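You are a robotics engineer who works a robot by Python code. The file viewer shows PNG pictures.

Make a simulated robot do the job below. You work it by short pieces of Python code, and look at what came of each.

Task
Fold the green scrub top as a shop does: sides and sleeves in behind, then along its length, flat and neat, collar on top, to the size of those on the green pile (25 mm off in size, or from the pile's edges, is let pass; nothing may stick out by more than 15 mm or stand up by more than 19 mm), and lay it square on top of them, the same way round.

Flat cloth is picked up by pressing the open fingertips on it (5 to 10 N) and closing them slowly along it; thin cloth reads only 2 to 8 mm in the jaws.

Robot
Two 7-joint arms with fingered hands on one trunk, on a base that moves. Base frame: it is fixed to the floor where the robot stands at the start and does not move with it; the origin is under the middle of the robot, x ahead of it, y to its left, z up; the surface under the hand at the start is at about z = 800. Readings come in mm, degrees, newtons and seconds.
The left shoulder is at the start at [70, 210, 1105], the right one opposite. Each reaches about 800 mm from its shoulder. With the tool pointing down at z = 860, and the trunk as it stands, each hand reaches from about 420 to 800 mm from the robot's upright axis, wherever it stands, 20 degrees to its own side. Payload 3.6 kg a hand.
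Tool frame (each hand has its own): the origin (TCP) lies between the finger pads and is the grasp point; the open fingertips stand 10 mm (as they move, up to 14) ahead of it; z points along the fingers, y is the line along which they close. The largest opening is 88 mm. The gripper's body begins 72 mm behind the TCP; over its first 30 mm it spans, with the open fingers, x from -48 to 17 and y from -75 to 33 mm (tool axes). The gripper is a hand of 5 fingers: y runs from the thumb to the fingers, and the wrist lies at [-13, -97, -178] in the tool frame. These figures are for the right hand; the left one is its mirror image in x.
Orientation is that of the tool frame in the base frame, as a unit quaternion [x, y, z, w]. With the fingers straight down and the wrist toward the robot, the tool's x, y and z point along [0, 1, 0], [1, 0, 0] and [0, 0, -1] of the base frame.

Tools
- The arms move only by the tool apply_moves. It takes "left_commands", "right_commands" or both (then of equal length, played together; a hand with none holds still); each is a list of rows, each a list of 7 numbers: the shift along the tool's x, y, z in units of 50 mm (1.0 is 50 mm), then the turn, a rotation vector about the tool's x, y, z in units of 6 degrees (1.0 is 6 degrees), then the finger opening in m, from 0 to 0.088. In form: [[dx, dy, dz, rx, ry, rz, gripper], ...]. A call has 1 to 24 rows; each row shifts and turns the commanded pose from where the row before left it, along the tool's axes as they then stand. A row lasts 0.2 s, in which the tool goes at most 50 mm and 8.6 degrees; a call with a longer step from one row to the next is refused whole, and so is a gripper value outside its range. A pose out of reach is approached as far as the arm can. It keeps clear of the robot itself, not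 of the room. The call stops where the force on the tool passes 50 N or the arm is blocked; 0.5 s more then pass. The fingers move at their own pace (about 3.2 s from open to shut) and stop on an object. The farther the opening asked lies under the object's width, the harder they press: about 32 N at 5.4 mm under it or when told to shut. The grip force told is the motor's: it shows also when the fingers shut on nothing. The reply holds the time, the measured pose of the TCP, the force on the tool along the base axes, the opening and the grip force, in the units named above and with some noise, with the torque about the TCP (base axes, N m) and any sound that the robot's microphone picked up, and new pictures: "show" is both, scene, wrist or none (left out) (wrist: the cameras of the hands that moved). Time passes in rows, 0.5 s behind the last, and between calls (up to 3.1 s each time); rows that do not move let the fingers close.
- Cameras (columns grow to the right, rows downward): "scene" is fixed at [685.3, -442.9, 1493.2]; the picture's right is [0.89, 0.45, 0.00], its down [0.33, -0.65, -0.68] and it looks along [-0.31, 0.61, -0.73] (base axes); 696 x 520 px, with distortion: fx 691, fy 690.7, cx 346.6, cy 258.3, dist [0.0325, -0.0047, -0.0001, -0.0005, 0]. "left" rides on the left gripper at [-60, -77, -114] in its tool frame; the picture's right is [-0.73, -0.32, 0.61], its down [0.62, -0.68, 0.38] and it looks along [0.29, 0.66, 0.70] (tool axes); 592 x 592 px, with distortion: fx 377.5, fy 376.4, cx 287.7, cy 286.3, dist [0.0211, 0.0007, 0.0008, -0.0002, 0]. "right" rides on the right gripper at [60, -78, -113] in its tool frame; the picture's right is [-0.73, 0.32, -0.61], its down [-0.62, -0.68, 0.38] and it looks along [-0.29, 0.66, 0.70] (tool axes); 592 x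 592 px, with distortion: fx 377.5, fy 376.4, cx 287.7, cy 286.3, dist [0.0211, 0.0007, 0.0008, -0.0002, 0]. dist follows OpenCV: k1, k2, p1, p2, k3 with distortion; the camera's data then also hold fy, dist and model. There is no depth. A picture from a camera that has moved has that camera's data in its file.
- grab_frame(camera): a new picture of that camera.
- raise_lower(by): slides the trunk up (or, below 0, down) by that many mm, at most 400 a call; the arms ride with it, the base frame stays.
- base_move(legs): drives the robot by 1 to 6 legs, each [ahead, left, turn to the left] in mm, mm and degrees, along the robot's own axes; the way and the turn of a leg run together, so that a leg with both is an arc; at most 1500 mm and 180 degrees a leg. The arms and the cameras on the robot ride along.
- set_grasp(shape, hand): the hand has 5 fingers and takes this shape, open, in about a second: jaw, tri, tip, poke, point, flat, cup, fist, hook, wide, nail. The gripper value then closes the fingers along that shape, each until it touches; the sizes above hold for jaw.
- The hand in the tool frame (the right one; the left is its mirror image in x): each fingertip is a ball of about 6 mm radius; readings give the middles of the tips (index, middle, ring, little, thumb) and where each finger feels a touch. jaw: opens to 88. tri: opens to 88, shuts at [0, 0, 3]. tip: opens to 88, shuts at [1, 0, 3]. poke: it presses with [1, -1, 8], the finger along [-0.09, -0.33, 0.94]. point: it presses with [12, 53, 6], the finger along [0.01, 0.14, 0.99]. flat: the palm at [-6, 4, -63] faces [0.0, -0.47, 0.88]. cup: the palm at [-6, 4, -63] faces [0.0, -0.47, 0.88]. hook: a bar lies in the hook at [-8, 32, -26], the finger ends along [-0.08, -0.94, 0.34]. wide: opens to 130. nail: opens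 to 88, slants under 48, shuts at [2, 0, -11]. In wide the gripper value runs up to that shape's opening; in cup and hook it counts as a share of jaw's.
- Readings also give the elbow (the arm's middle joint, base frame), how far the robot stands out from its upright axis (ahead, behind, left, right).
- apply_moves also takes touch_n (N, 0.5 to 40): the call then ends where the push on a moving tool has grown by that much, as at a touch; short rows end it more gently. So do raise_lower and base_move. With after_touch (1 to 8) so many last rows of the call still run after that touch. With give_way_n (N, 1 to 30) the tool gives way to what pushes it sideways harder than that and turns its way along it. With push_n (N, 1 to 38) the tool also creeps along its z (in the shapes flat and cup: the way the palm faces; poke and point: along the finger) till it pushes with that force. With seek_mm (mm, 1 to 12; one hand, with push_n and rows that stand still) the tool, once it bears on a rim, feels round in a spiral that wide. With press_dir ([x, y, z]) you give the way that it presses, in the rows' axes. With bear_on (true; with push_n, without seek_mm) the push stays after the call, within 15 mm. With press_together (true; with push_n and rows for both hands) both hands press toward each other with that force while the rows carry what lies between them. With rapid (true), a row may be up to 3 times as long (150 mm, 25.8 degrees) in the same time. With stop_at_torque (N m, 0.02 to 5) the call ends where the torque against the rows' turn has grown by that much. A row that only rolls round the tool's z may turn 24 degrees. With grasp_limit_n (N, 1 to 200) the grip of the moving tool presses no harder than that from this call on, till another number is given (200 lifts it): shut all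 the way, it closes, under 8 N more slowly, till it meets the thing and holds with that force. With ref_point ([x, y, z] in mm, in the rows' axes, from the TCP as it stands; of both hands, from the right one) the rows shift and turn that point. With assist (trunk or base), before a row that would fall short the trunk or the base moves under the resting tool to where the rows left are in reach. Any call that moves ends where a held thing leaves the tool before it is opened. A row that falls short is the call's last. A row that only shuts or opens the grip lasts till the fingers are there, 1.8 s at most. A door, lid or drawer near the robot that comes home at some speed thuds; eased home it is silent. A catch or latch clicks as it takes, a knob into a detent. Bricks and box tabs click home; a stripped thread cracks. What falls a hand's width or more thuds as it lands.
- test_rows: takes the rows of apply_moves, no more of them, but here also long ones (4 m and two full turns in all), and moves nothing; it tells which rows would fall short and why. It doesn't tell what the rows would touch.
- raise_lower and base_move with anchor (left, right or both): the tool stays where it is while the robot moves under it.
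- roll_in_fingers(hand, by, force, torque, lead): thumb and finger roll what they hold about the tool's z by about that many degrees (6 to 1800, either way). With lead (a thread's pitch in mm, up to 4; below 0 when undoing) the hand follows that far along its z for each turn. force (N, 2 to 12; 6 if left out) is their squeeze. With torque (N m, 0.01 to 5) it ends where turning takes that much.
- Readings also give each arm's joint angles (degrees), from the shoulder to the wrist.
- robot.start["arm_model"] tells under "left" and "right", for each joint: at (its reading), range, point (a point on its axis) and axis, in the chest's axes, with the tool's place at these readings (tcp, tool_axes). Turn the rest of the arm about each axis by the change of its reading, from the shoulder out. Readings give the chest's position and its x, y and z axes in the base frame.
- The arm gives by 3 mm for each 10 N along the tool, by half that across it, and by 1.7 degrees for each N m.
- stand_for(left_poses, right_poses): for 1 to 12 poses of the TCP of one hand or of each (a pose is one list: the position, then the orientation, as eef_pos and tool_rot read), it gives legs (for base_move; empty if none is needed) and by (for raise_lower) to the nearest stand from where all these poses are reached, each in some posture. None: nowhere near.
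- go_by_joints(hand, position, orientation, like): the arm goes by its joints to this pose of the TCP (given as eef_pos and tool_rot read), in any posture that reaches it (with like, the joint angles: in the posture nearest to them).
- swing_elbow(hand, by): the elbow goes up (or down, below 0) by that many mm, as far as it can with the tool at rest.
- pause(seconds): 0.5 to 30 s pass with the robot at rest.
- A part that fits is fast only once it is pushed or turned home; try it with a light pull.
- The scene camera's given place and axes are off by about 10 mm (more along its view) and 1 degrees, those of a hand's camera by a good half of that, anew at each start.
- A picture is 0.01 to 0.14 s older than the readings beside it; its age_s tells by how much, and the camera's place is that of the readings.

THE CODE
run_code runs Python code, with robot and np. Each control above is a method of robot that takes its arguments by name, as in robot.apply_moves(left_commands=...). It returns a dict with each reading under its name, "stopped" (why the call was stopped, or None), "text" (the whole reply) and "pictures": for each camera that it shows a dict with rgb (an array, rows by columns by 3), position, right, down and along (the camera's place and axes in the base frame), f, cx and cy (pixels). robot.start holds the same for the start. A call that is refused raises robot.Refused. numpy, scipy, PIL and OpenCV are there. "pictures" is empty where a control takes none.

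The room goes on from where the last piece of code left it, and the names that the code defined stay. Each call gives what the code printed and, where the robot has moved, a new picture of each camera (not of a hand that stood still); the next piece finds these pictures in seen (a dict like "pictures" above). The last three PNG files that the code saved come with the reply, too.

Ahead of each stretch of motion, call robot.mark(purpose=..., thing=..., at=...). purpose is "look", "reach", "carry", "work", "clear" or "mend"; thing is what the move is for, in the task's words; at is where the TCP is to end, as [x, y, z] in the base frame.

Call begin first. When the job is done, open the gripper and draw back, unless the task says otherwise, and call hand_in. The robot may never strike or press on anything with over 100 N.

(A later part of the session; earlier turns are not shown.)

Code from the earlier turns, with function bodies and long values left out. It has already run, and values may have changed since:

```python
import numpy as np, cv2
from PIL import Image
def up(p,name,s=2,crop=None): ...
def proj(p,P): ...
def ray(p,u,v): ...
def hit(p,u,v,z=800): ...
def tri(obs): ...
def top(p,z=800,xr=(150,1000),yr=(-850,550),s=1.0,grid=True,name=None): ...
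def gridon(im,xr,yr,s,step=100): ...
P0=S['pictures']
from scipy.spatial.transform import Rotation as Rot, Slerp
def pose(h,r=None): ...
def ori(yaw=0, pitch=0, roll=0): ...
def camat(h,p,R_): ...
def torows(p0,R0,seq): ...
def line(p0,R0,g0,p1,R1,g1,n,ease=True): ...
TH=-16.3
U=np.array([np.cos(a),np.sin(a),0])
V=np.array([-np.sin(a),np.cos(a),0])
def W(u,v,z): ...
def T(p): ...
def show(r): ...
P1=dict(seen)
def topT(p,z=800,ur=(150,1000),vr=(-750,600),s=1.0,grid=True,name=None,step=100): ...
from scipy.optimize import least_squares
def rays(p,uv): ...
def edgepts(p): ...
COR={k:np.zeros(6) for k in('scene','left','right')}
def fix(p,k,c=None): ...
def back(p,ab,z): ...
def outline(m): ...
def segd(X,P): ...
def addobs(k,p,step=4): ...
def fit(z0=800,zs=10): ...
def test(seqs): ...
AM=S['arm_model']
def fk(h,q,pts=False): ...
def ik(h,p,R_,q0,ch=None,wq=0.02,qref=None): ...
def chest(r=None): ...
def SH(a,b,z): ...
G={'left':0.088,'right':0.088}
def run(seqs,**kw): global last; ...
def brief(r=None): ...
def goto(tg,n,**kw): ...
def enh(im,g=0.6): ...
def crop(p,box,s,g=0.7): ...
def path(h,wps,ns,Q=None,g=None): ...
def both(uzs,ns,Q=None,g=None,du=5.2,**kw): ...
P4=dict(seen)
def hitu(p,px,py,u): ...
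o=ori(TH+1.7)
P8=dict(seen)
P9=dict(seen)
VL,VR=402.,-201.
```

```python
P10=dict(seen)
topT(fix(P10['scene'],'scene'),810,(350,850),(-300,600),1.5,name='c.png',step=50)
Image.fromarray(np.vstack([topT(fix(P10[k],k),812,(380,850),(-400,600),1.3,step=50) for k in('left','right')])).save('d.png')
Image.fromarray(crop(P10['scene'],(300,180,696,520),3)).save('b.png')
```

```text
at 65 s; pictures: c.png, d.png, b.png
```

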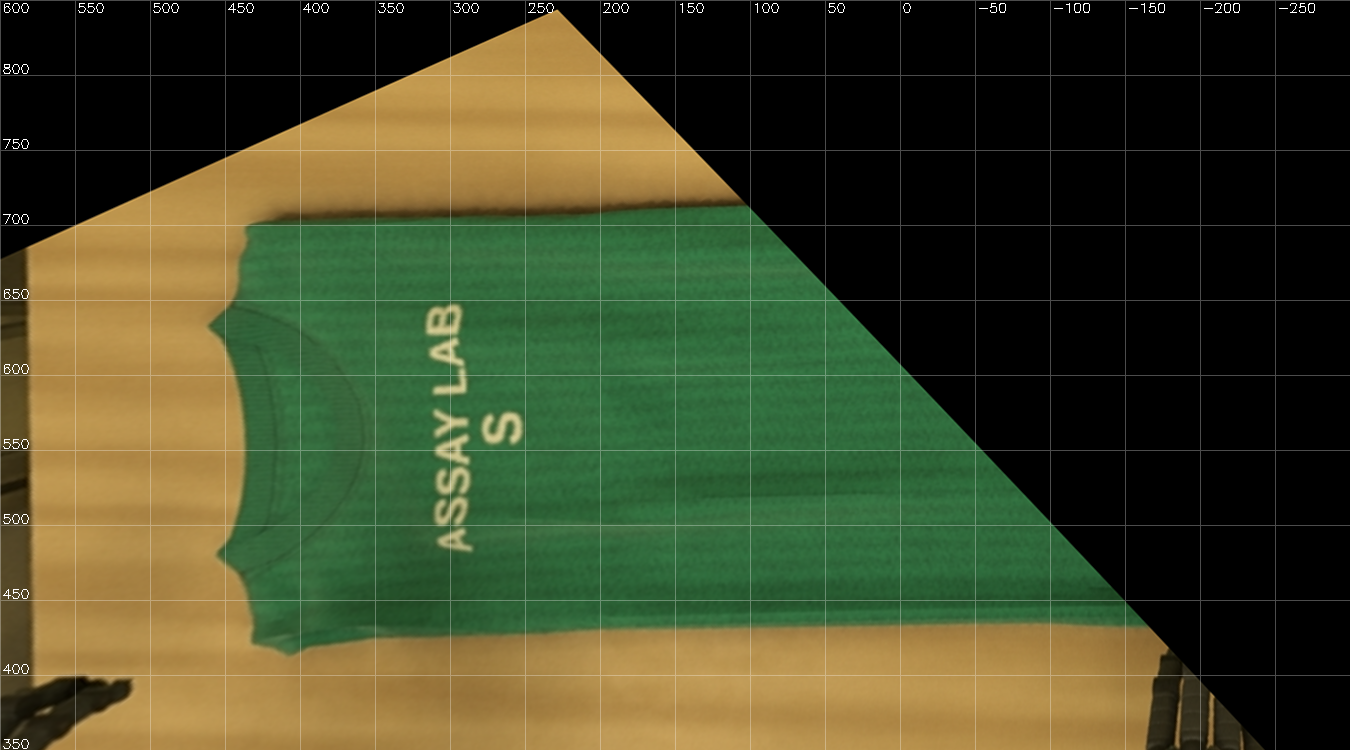

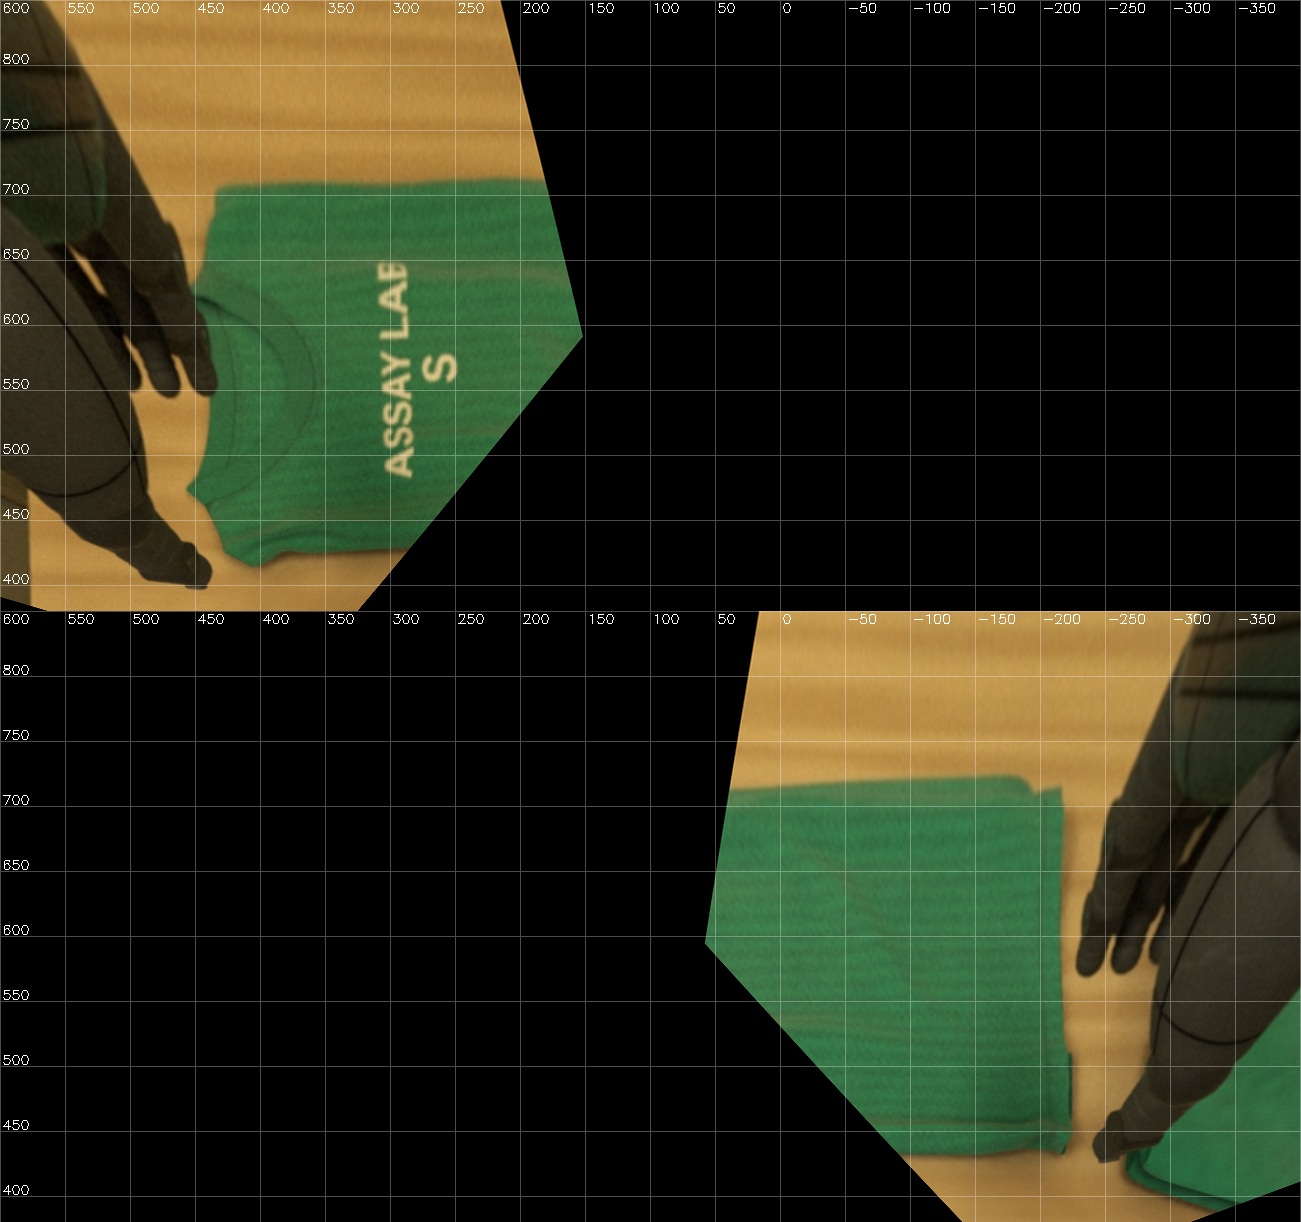

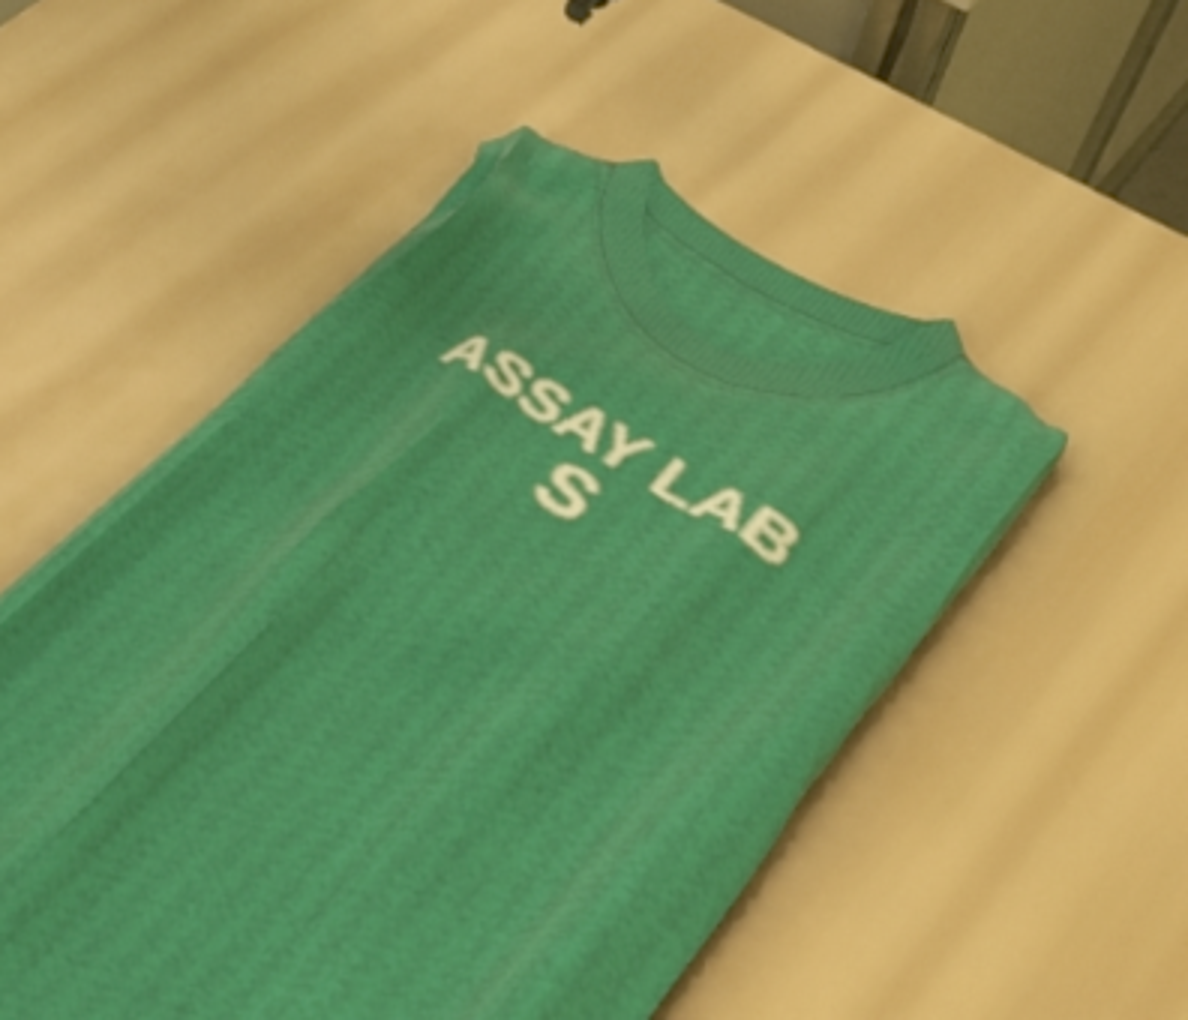

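```python
robot.mark(purpose='work',thing='folded edge of the green scrub top',at=W(406,-172,813).tolist())
G.update(left=0.064,right=0.064)
goto({'left':(W(396,390,822),o,0.064),'right':(W(406,-172,822),o,0.064)},6)
st=[[0,0,0,0,0,0,0.064]]*7
last=robot.apply_moves(left_commands=st,right_commands=st,push_n=7,show='both'); brief(); P11=last['pictures']
robot.mark(purpose='clear',thing='folded edge of the green scrub top',at=W(438,-190,935).tolist())
pl,pr=T(pose('left')[0]),T(pose('right')[0])
run({'left':path('left',[W(pl[0],pl[1],860),W(421,400,935)],[3,4],o),'right':path('right',[W(pr[0],pr[1],860),W(438,-200,935)],[3,4],o)}); brief()
Image.fromarray(np.hstack([P11['left']['rgb'],P11['right']['rgb']])).save('a.png')
```

```text
left [397.  390.4 812.8] F [-1.0, 0.5, 6.1] w 63.2 gf 0.0 q [87.7, 85.4, -115.8, 137.3, 29.9, -55.4, 75.1]
right [ 405.3 -172.1  813.9] F [-0.3, 0.1, 1.4] w 65.6 gf 0.0 q [90.0, 79.8, -117.3, 136.8, 31.4, -56.9, 75.7]
t 68.5 chest [28.0, 92.2, 1107.0] stopped None
   left_mean force: [-0.31, 0.1, 2.92]
   left_fingertips: [[-4.6, 38.2, 3.7], [9.2, 36.7, 2.6], [22.9, 38.3, -0.3], [36.1, 38.6, -11.7], [0.1, -38.5, 3.2]]
   right_mean force: [-0.27, 0.37, 1.13]
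   right_fingertips: [[5.4, 37.4, 4.3], [-8.6, 37.7, 3.1], [-23.9, 37.2, 0.5], [-35.8, 37.5, -10.8], [-0.4, -38.9, 3.6]]
   left joints allow a turn about the tool's z of: [190.0, -40.0]
   right joints allow a turn about the tool's z of: [90.0, -220.0]
left [421.2 400.  933.4] F [-0.2, -0.6, 0.1] w 63.6 gf 0.0 q [100.2, 87.5, -99.0, 137.1, 61.0, -68.5, 57.1]
right [ 438.  -199.9  936. ] F [-0.1, 0.6, -0.5] w 65.6 gf 0.1 q [103.5, 84.5, -102.3, 133.8, 62.6, -66.1, 53.8]
t 70.5 chest [29.0, 92.1, 1106.9] stopped None
   left_fingertips: [[-4.6, 38.2, 3.7], [9.6, 37.6, 2.7], [22.9, 38.3, -0.3], [36.1, 38.6, -11.7], [0.1, -38.5, 3.2]]
   right_fingertips: [[5.4, 37.4, 4.3], [-8.6, 37.7, 3.1], [-23.9, 37.2, 0.5], [-35.8, 37.5, -10.8], [-0.4, -38.9, 3.6]]
   left joints allow a turn about the tool's z of: [120.0, -20.0]
   right joints allow a turn about the tool's z of: [20.0, -120.0]
at 70 s; pictures: scene, right, left, a.png
```

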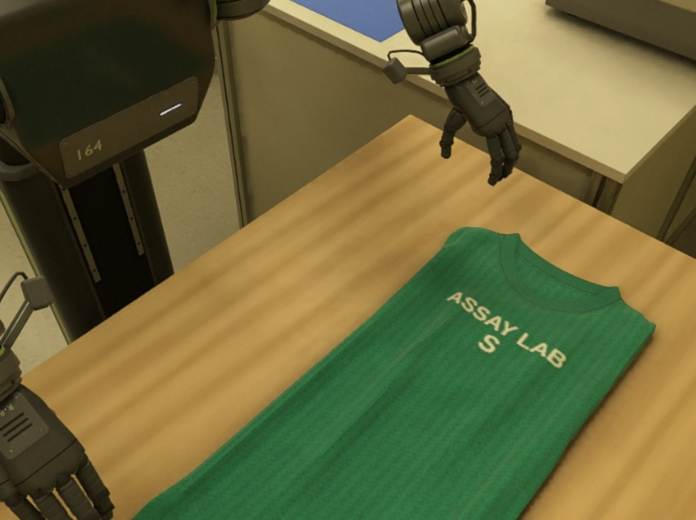

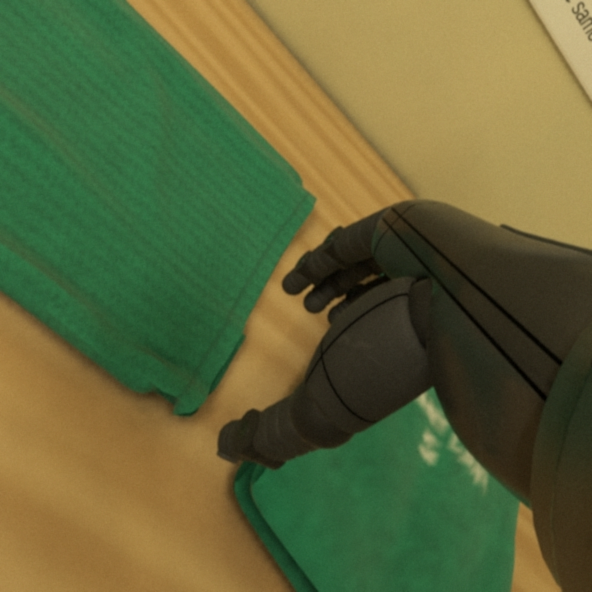

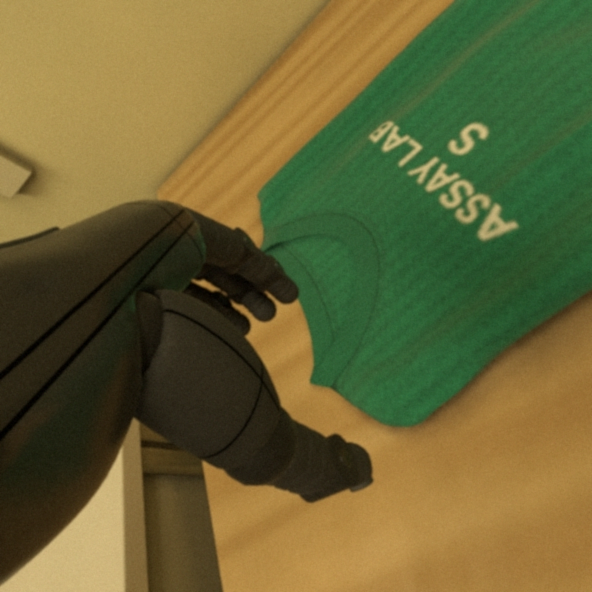

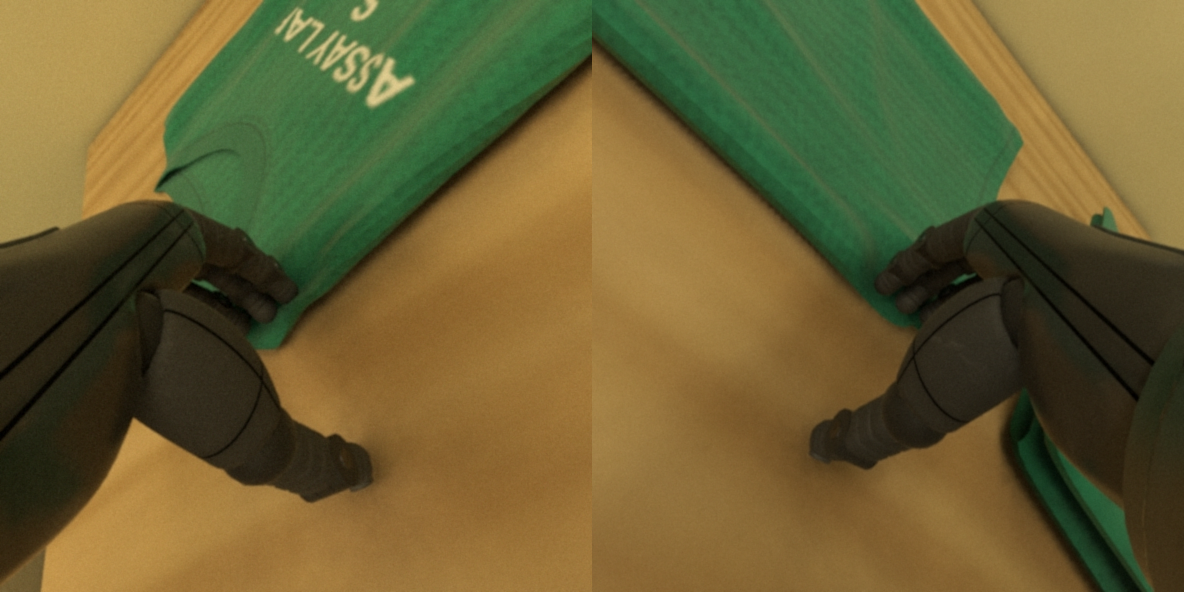

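```python
P12=dict(seen)
Image.fromarray(np.vstack([np.hstack([crop(P['left'],(290,250,592,460),2),crop(P['right'],(0,230,302,440),2)]) for P in(P10,P12)])).save('a.png')
Image.fromarray(np.hstack([crop(P['scene'],(380,200,540,340),5) for P in(P10,P12)])).save('b.png')
```

```text
at 70 s; pictures: a.png, b.png
```

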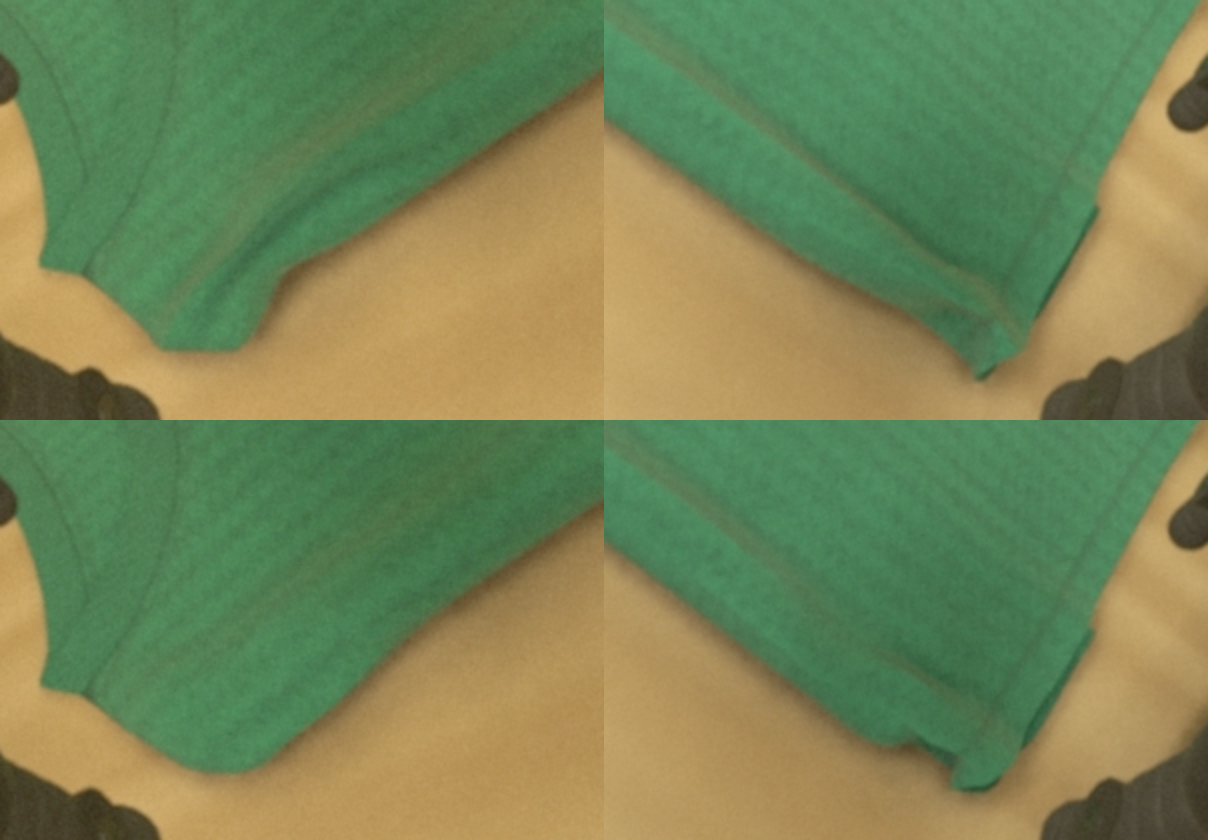

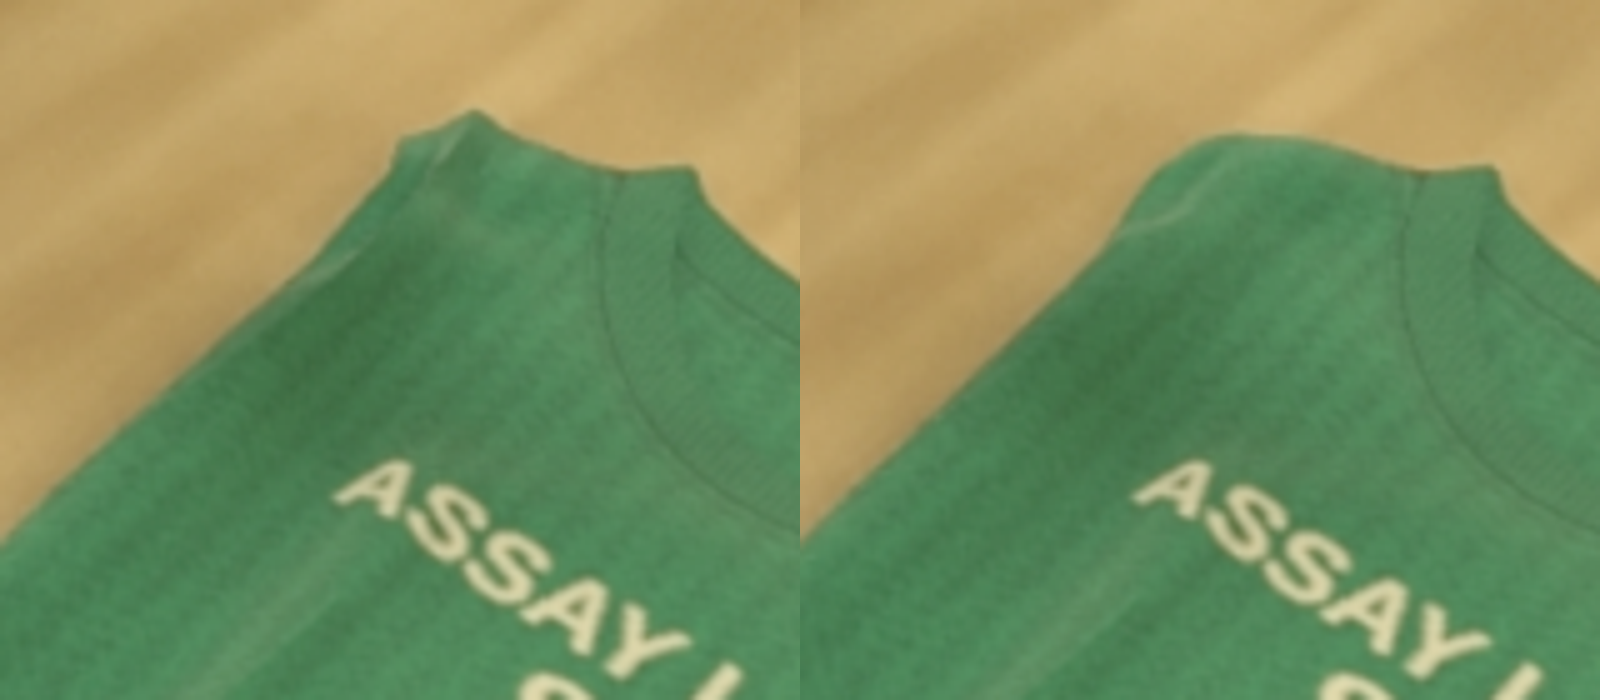

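```python
x=fit(803,1.0)
COR.update(dict(zip(('scene','left','right'),x[17:].reshape(3,6))))
PA=-12.0
def topF(p,z,c,ang,ar=(-220,220),br=(-200,200),s=1.25,step=50):
    a=np.radians(ang); d=U*np.cos(a)+V*np.sin(a); n=-U*np.sin(a)+V*np.cos(a)
    A,B=np.meshgrid(np.arange(ar[1],ar[0],-1/s),np.arange(br[1],br[0],-1/s),indexing='ij')
    uv=proj(p,W(c[0],c[1],z)+A[...,None]*d+B[...,None]*n); uv=np.nan_to_num(uv,nan=-10).astype(np.float32)
    return gridon(cv2.remap(p['rgb'],uv[...,0],uv[...,1],cv2.INTER_CUBIC),ar,br,s,step)
PC=(555,-437)
ims=[topF(fix(P['right'],'right'),824,PC,PA) for P in(P0,P1,P4,P8,P10,P12)]
Image.fromarray(np.vstack([np.hstack(ims[:3]),np.hstack(ims[3:])])).save('a.png')
topT(fix(P12['scene'],'scene'),812,(350,850),(-300,600),1.5,name='c.png',step=50)
Image.fromarray(np.vstack([topT(fix(P12[k],k),808,(380,850),(-400,600),1.3,step=50) for k in('left','right')])).save('d.png')
```

```text
[ 560.7    0.9 -221.6  243.8  189.9  294.4  170.2  380.2  305.7  212.6  410.7   92.3  455.4   79.   469.9  448.7  803.3]
[[  3.   -1.  -10.    0.7   0.   -0.7]
 [  1.1   0.2   3.3   0.2  -0.1  -0.4]
 [ -3.5   6.1  -5.8   0.3   0.3  -0.6]]
0.6143808127263937
at 70 s; pictures: a.png, c.png, d.png
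```

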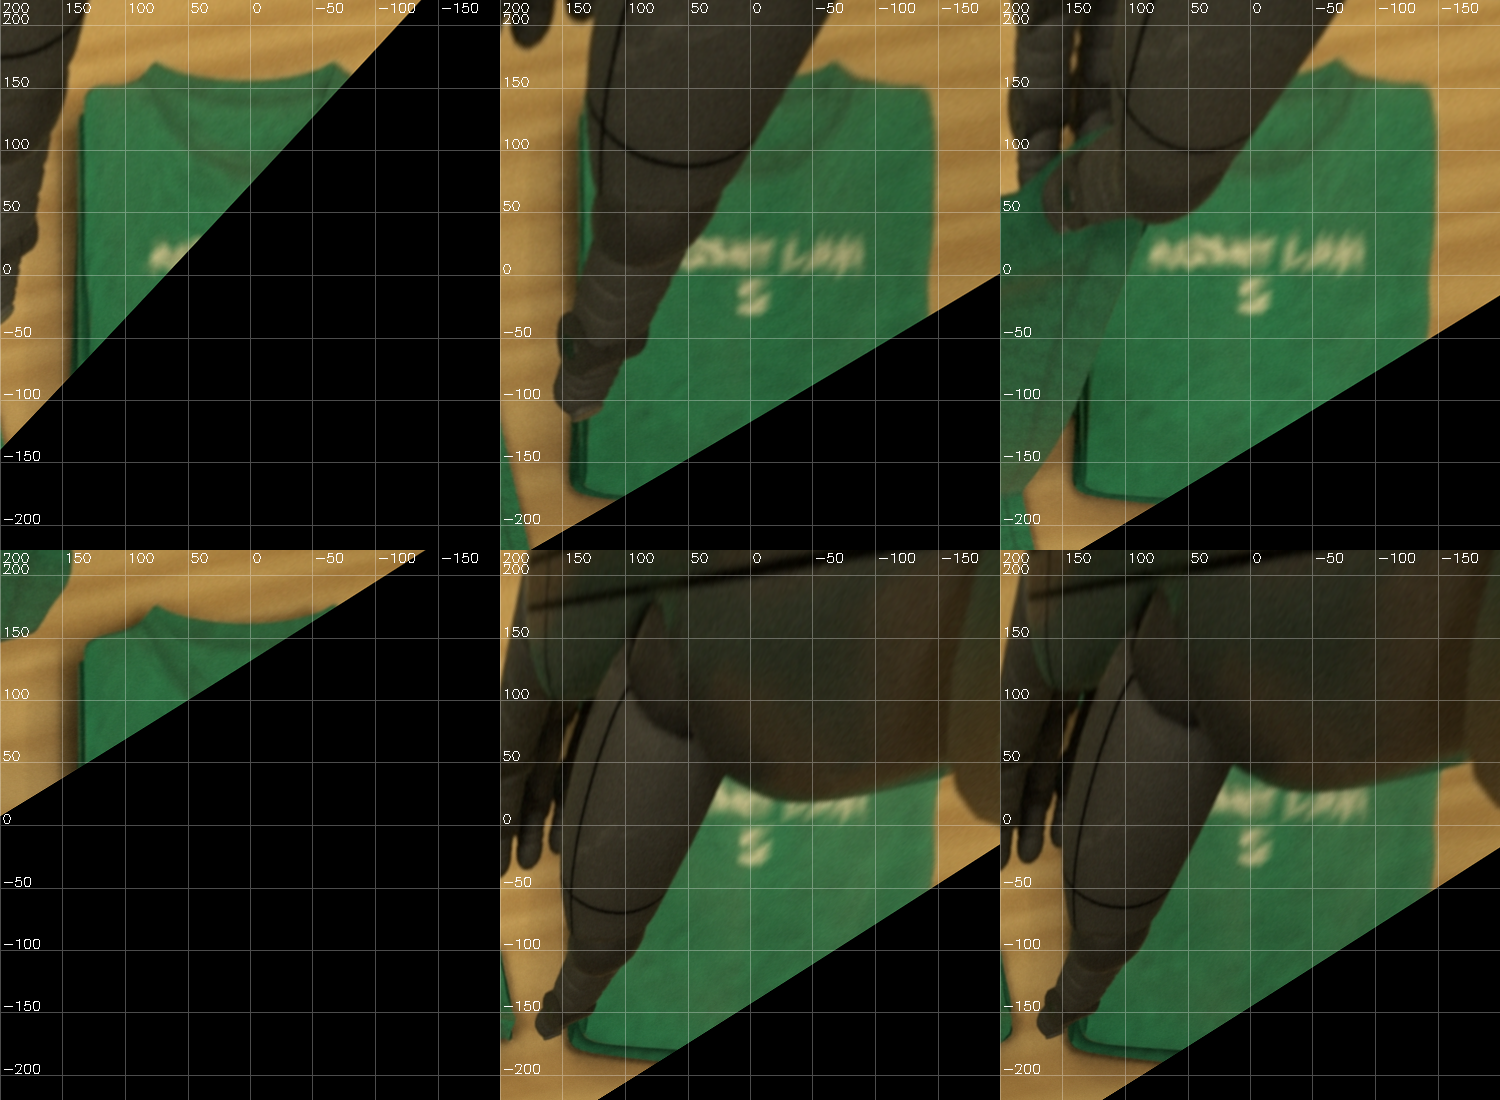

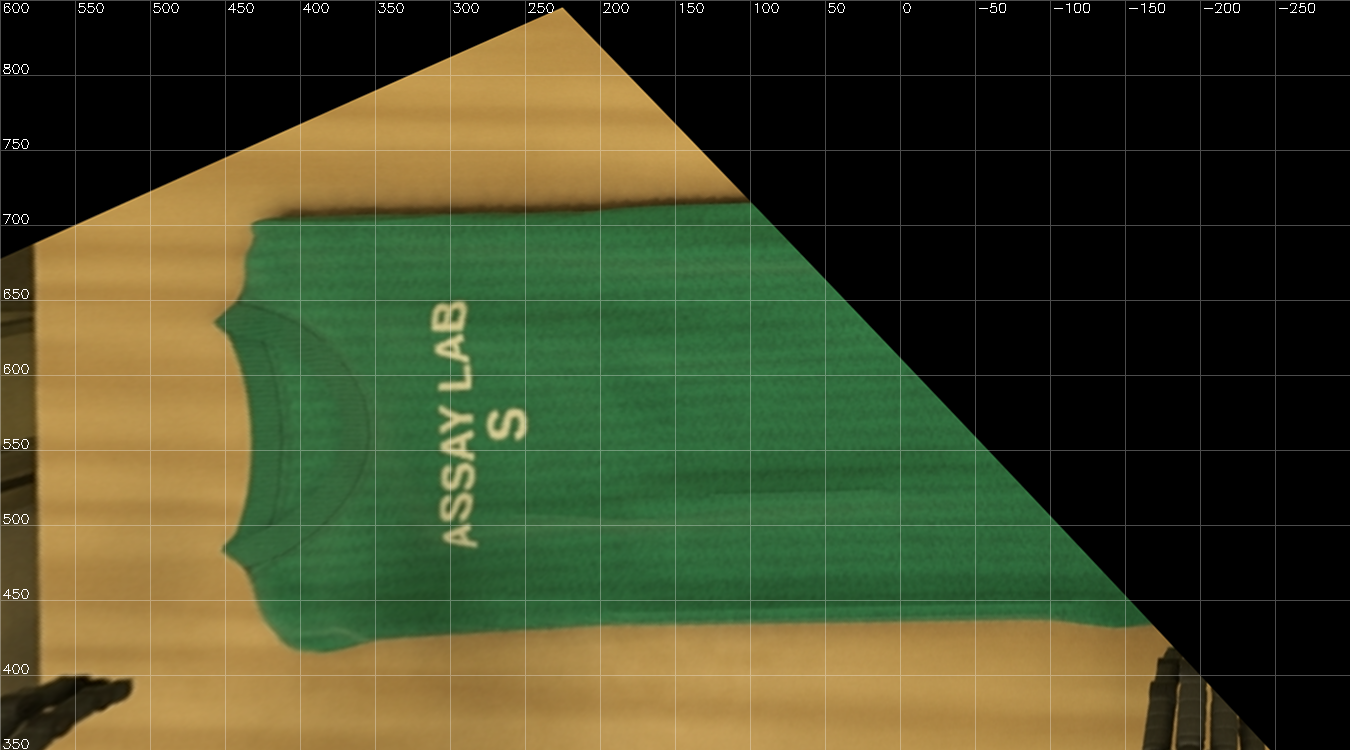

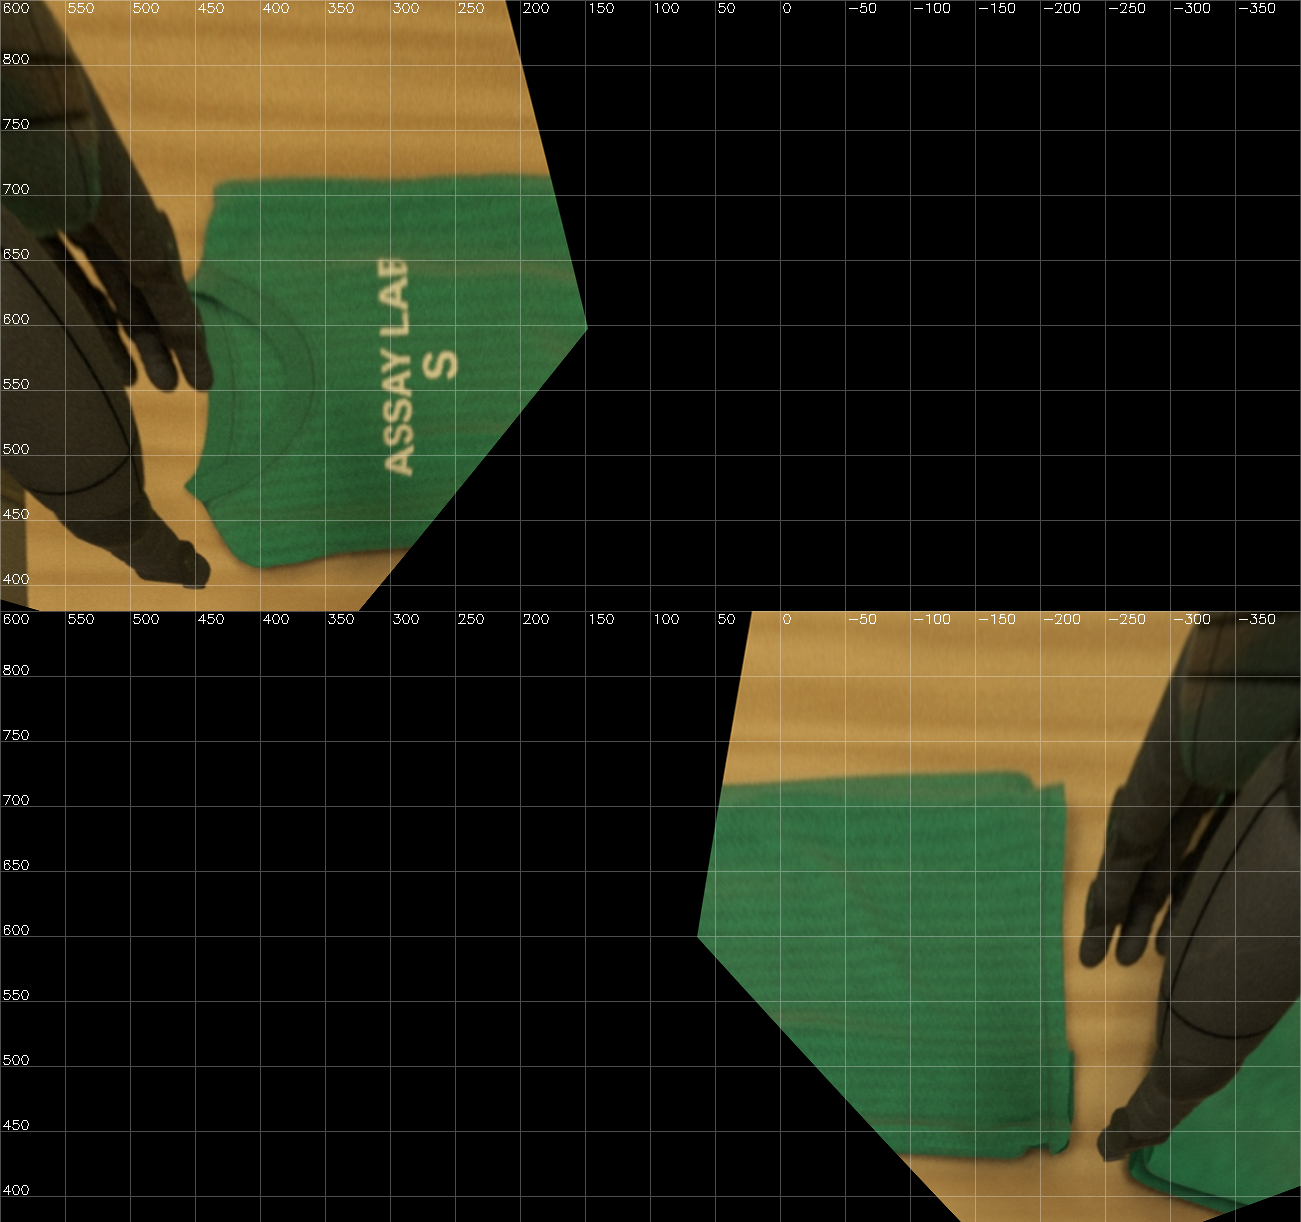

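```python
def chat(u,v,hd,dz=0):
    Rz=Rot.from_euler('z',TH+hd,degrees=True).as_matrix(); return (W(u,v,1105+dz),Rz)
def ikm(h,p,Q,q0,ch):
    c,A=ch; pt=A.T@(np.array(p)-c); Rt=A.T@Q.as_matrix(); rg=np.array(AM[h]['range']); q0=np.array(q0,float)
    def f(q):
        a,B=fk(h,q); mg=np.minimum(q-rg[:,0],rg[:,1]-q)
        return np.r_[a-pt,np.degrees(Rot.from_matrix(Rt.T@B).as_rotvec())*3,(q-q0)*0.01,np.maximum(0,25-mg)*0.05]
    s=least_squares(f,np.clip(q0,rg[:,0]+.6,rg[:,1]-.6),bounds=(rg[:,0]+.5,rg[:,1]-.5),max_nfev=60)
    return s.x,np.linalg.norm(s.fun[:6]),np.minimum(s.x-rg[:,0],rg[:,1]-s.x).min()
og=ori(TH+91.6)
GP={'left':(462,101),'right':(686,107)}
for (bu,bv,hd) in[(0,-50,20),(0,-100,30),(0,-150,35),(0,-150,45),(0,-200,45),(0,-200,55),(0,-100,45)]:
    print('base',bu,bv,hd)
    for h in GP:
        q=np.array(last[h+'_joint angles'])
        for t in(.33,.66): q,e,m=ikm(h,W(*GP[h],900),ori(TH+hd+(91.6-hd)*t),q,chat(bu,bv,hd))
        for z in(812,1050):
            q,e,m=ikm(h,W(*GP[h],z),og,q,chat(bu,bv,hd)); c,A=chat(bu,bv,hd)
            print('  ',h,z,q,round(e,1),round(m,1),T(c+A@fk(h,q,True)[2][3]))
```

```text
base 0 -50 20
   left 812 [ 106.9  -15.8 -135.8   77.4  104.5  -80.5  153.4] 0.0 0.5 [ 292.7  170.8 1170. ]
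   left 1050 [ 148.7  -22.5 -145.9   78.3  144.5  -80.5  122.8] 3.4 0.5 [ 191.   102.5 1330. ]
   right 812 [ 77.8   2.7 -78.6  11.3 112.8 -62.5 -74.3] 15.2 9.3 [ 414.3 -107.8 1046.5]
   right 1050 [100.5   3.  -82.6  11.3 116.7 -80.3 -61.8] 15.6 0.7 [ 414.4 -108.9 1165.9]
base 0 -100 30
   left 812 [ 104.1  -20.2 -134.4   69.7  100.2  -80.5  144.1] 0.0 0.5 [ 256.   145.7 1154.6]
   left 1050 [ 144.   -22.5 -140.1   72.4  136.4  -80.5  119. ] 6.6 0.5 [ 176.5   89.5 1316. ]
   right 812 [ 77.7   9.7 -79.3  11.5 114.5 -63.  -71.4] 4.7 9.5 [ 436.2 -117.7 1046.1]
   right 1050 [102.1   9.8 -96.   11.5 127.9 -80.4 -59.3] 5.5 0.6 [ 435.8 -118.2 1167.5]
base 0 -150 35
   left 812 [ 101.4  -18.8 -132.5   66.1   94.7  -80.5  137.8] 0.0 0.5 [ 233.7  124.9 1142.8]
   left 1050 [ 140.3  -22.5 -140.5   67.4  132.9  -80.5  113.6] 3.8 0.5 [ 170.    61.8 1304.2]
   right 812 [ 77.7  11.  -79.   11.3 113.6 -60.2 -68.3] 8.3 9.3 [ 439.6 -135.7 1046.1]
   right 1050 [100.9  11.2 -84.6  11.4 115.1 -78.7 -55.8] 8.9 2.3 [ 439.6 -136.5 1166.7]
base 0 -150 45
   left 812 [  95.7  -22.5 -122.3   62.1   82.7  -80.5  132.7] 19.7 0.5 [ 191.9  141.3 1117.4]
   left 1050 [ 134.9  -22.5 -124.7   65.   118.7  -80.5  115.7] 24.0 0.5 [ 142.9   93.3 1287.7]
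   right 812 [ 73.8  37.  -78.7  41.2 110.  -56.3 -54.1] 0.0 24.7 [ 490.  -186.1 1038.3]
   right 1050 [ 111.1   35.2 -115.1   40.1  137.3  -69.4  -48.3] 0.0 11.6 [ 484.4 -182.4 1190.3]
base 0 -200 45
   left 812 [  94.9  -22.5 -126.2   54.9   84.9  -80.5  126. ] 5.9 0.5 [ 191.6   92.6 1112.2]
   left 1050 [ 133.   -22.5 -131.4   59.7  120.7  -80.5  109. ] 13.8 0.5 [ 147.5   50.5 1279.3]
   right 812 [ 77.3  18.7 -78.6  11.8 114.3 -60.  -65.8] 2.5 9.8 [ 454.4 -143.4 1045.9]
   right 1050 [102.   18.7 -91.8  11.7 119.8 -78.5 -53.6] 3.3 2.5 [ 453.8 -143.6 1167.6]
base 0 -200 55
   left 812 [  86.3  -22.5 -110.1   57.2   64.3  -80.5  121.5] 35.0 0.5 [ 139.1  116.8 1078.2]
   left 1050 [ 126.3  -22.5 -113.6   60.   103.2  -80.5  110.7] 37.8 0.5 [ 112.7   80.3 1258.2]
   right 812 [ 72.8  46.8 -79.7  45.2 111.4 -53.2 -50.3] 0.0 27.8 [ 505.5 -200.5 1042.6]
   right 1050 [ 114.    44.8 -116.9   44.3  133.2  -67.8  -44. ] 0.0 13.2 [ 499.3 -197.9 1189.9]
base 0 -100 45
   left 812 [  95.   -22.5 -118.1   67.6   80.1  -80.5  137.9] 35.4 0.5 [ 192.2  190.3 1116.3]
   left 1050 [ 135.8  -22.5 -118.3   69.1  116.7  -80.5  122. ] 36.1 0.5 [ 140.2  138.3 1292.4]
   right 812 [ 73.1  47.8 -81.7  53.9 112.4 -54.  -52.6] 0.0 27.0 [ 498.1 -193.1 1043.7]
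   right 1050 [ 116.4   45.3 -118.5   53.1  136.2  -67.3  -47.2] 0.0 13.7 [ 490.1 -189.8 1197.5]
at 70 s; pictures: none, as the robot has not moved
```

```python
s12=fix(P12['scene'],'scene')
def hitv(p,px,py,v):
    d=ray(p,px,py); return T(p['position']+d*(v-p['position']@V)/(d@V))
Image.fromarray(crop(P12['scene'],(0,0,280,380),3,0.45)).save('a.png')
print('rails',hitv(s12,121,271,96),hitv(s12,88,180,96),'chest low edge',hitv(s12,135,158,96),hitv(s12,125,125,96))
print(robot.stand_for(left_poses=[W(*GP['left'],812).tolist()+og.as_quat().tolist()],right_poses=[W(*GP['right'],812).tolist()+og.as_quat().tolist()]))
res=[]
for bu in(0,40):
 for bv,hd in[(-100,30),(-150,30),(-150,37),(-200,37),(-200,44),(-250,44),(-250,50)]:
  for dz in(-60,0,60):
    ch=chat(bu,bv,hd,dz); out=[]
    for h,q0 in(('left',[100,-18,-130,66,95,-78,135]),('right',[75,25,-79,35,110,-56,-60])):
        q,e,m=ikm(h,W(*GP[h],812),og,q0,ch); out+=[round(e,1),round(m,1)]
    print(bu,bv,hd,dz,np.array(out))
```

```text
rails [-59.1  96.  601.5] [-67.2  96.  803.6] chest low edge [107.   96.  941.8] [104.3  96.  991.5]
{'stopped': None, 'text': 'legs: [[150.0, -75.0, 0.0], [0.0, 0.0, 15.0]]\nby: 0.0', 'legs': [[150.0, -75.0, 0.0], [0.0, 0.0, 15.0]], 'by': 0.0, 'pictures': {}}
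0 -100 30 -60 [ 0.   0.5  0.1 15.7]
0 -100 30 0 [0.  0.5 4.7 9.5]
0 -100 30 60 [ 0.   0.5 14.5  9.2]
0 -150 30 -60 [ 0.   1.1 14.5  9.3]
0 -150 30 0 [ 0.   1.3 20.2  9.2]
0 -150 30 60 [ 0.   1.1 30.3  9.2]
0 -150 37 -60 [ 0.   0.5  0.1 18.3]
0 -150 37 0 [0.  0.5 3.6 9.6]
0 -150 37 60 [ 0.   0.5 13.5  9.2]
0 -200 37 -60 [ 0.   1.1 15.   9.3]
0 -200 37 0 [ 0.   1.5 20.8  9.2]
0 -200 37 60 [ 0.   1.8 31.   9.2]
0 -200 44 -60 [ 2.8  0.5  0.1 17.9]
0 -200 44 0 [3.2 0.5 4.6 9.5]
0 -200 44 60 [ 4.5  0.5 14.6  9.2]
0 -250 44 -60 [ 0.   1.1 17.5  9.2]
0 -250 44 0 [ 0.   2.  23.4  9.2]
0 -250 44 60 [ 0.   2.4 33.7  9.2]
0 -250 50 -60 [8.7 0.5 4.1 9.5]
0 -250 50 0 [9.3 0.5 9.8 9.3]
0 -250 50 60 [12.   0.5 19.9  9.2]
40 -100 30 -60 [ 0.   2.6  0.  23.7]
40 -100 30 0 [ 0.   2.3  0.  25.5]
40 -100 30 60 [ 0.   0.8  0.  27.9]
40 -150 30 -60 [ 0.   4.4  0.  22.2]
40 -150 30 0 [ 0.   4.2  0.  22. ]
40 -150 30 60 [0.  3.1 7.4 9.3]
40 -150 37 -60 [ 0.   2.8  0.  24.3]
40 -150 37 0 [ 0.   2.3  0.  27.5]
40 -150 37 60 [ 0.   1.3  0.  30.1]
40 -200 37 -60 [ 0.   4.4  0.  22.8]
40 -200 37 0 [ 0.   4.2  0.1 18.4]
40 -200 37 60 [0.  3.6 8.7 9.3]
40 -200 44 -60 [ 0.   2.9  0.  24.8]
40 -200 44 0 [ 0.   2.6  0.  28.9]
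40 -200 44 60 [ 0.   2.   0.  31.2]
40 -250 44 -60 [ 0.   4.4  0.  22.8]
40 -250 44 0 [0.  4.5 1.9 9.8]
40 -250 44 60 [ 0.   4.5 11.9  9.3]
40 -250 50 -60 [ 0.   2.9  0.  24.9]
40 -250 50 0 [ 0.   2.6  0.  29. ]
40 -250 50 60 [ 0.   1.8  0.  19.8]
at 70 s; pictures: scene, a.png
```

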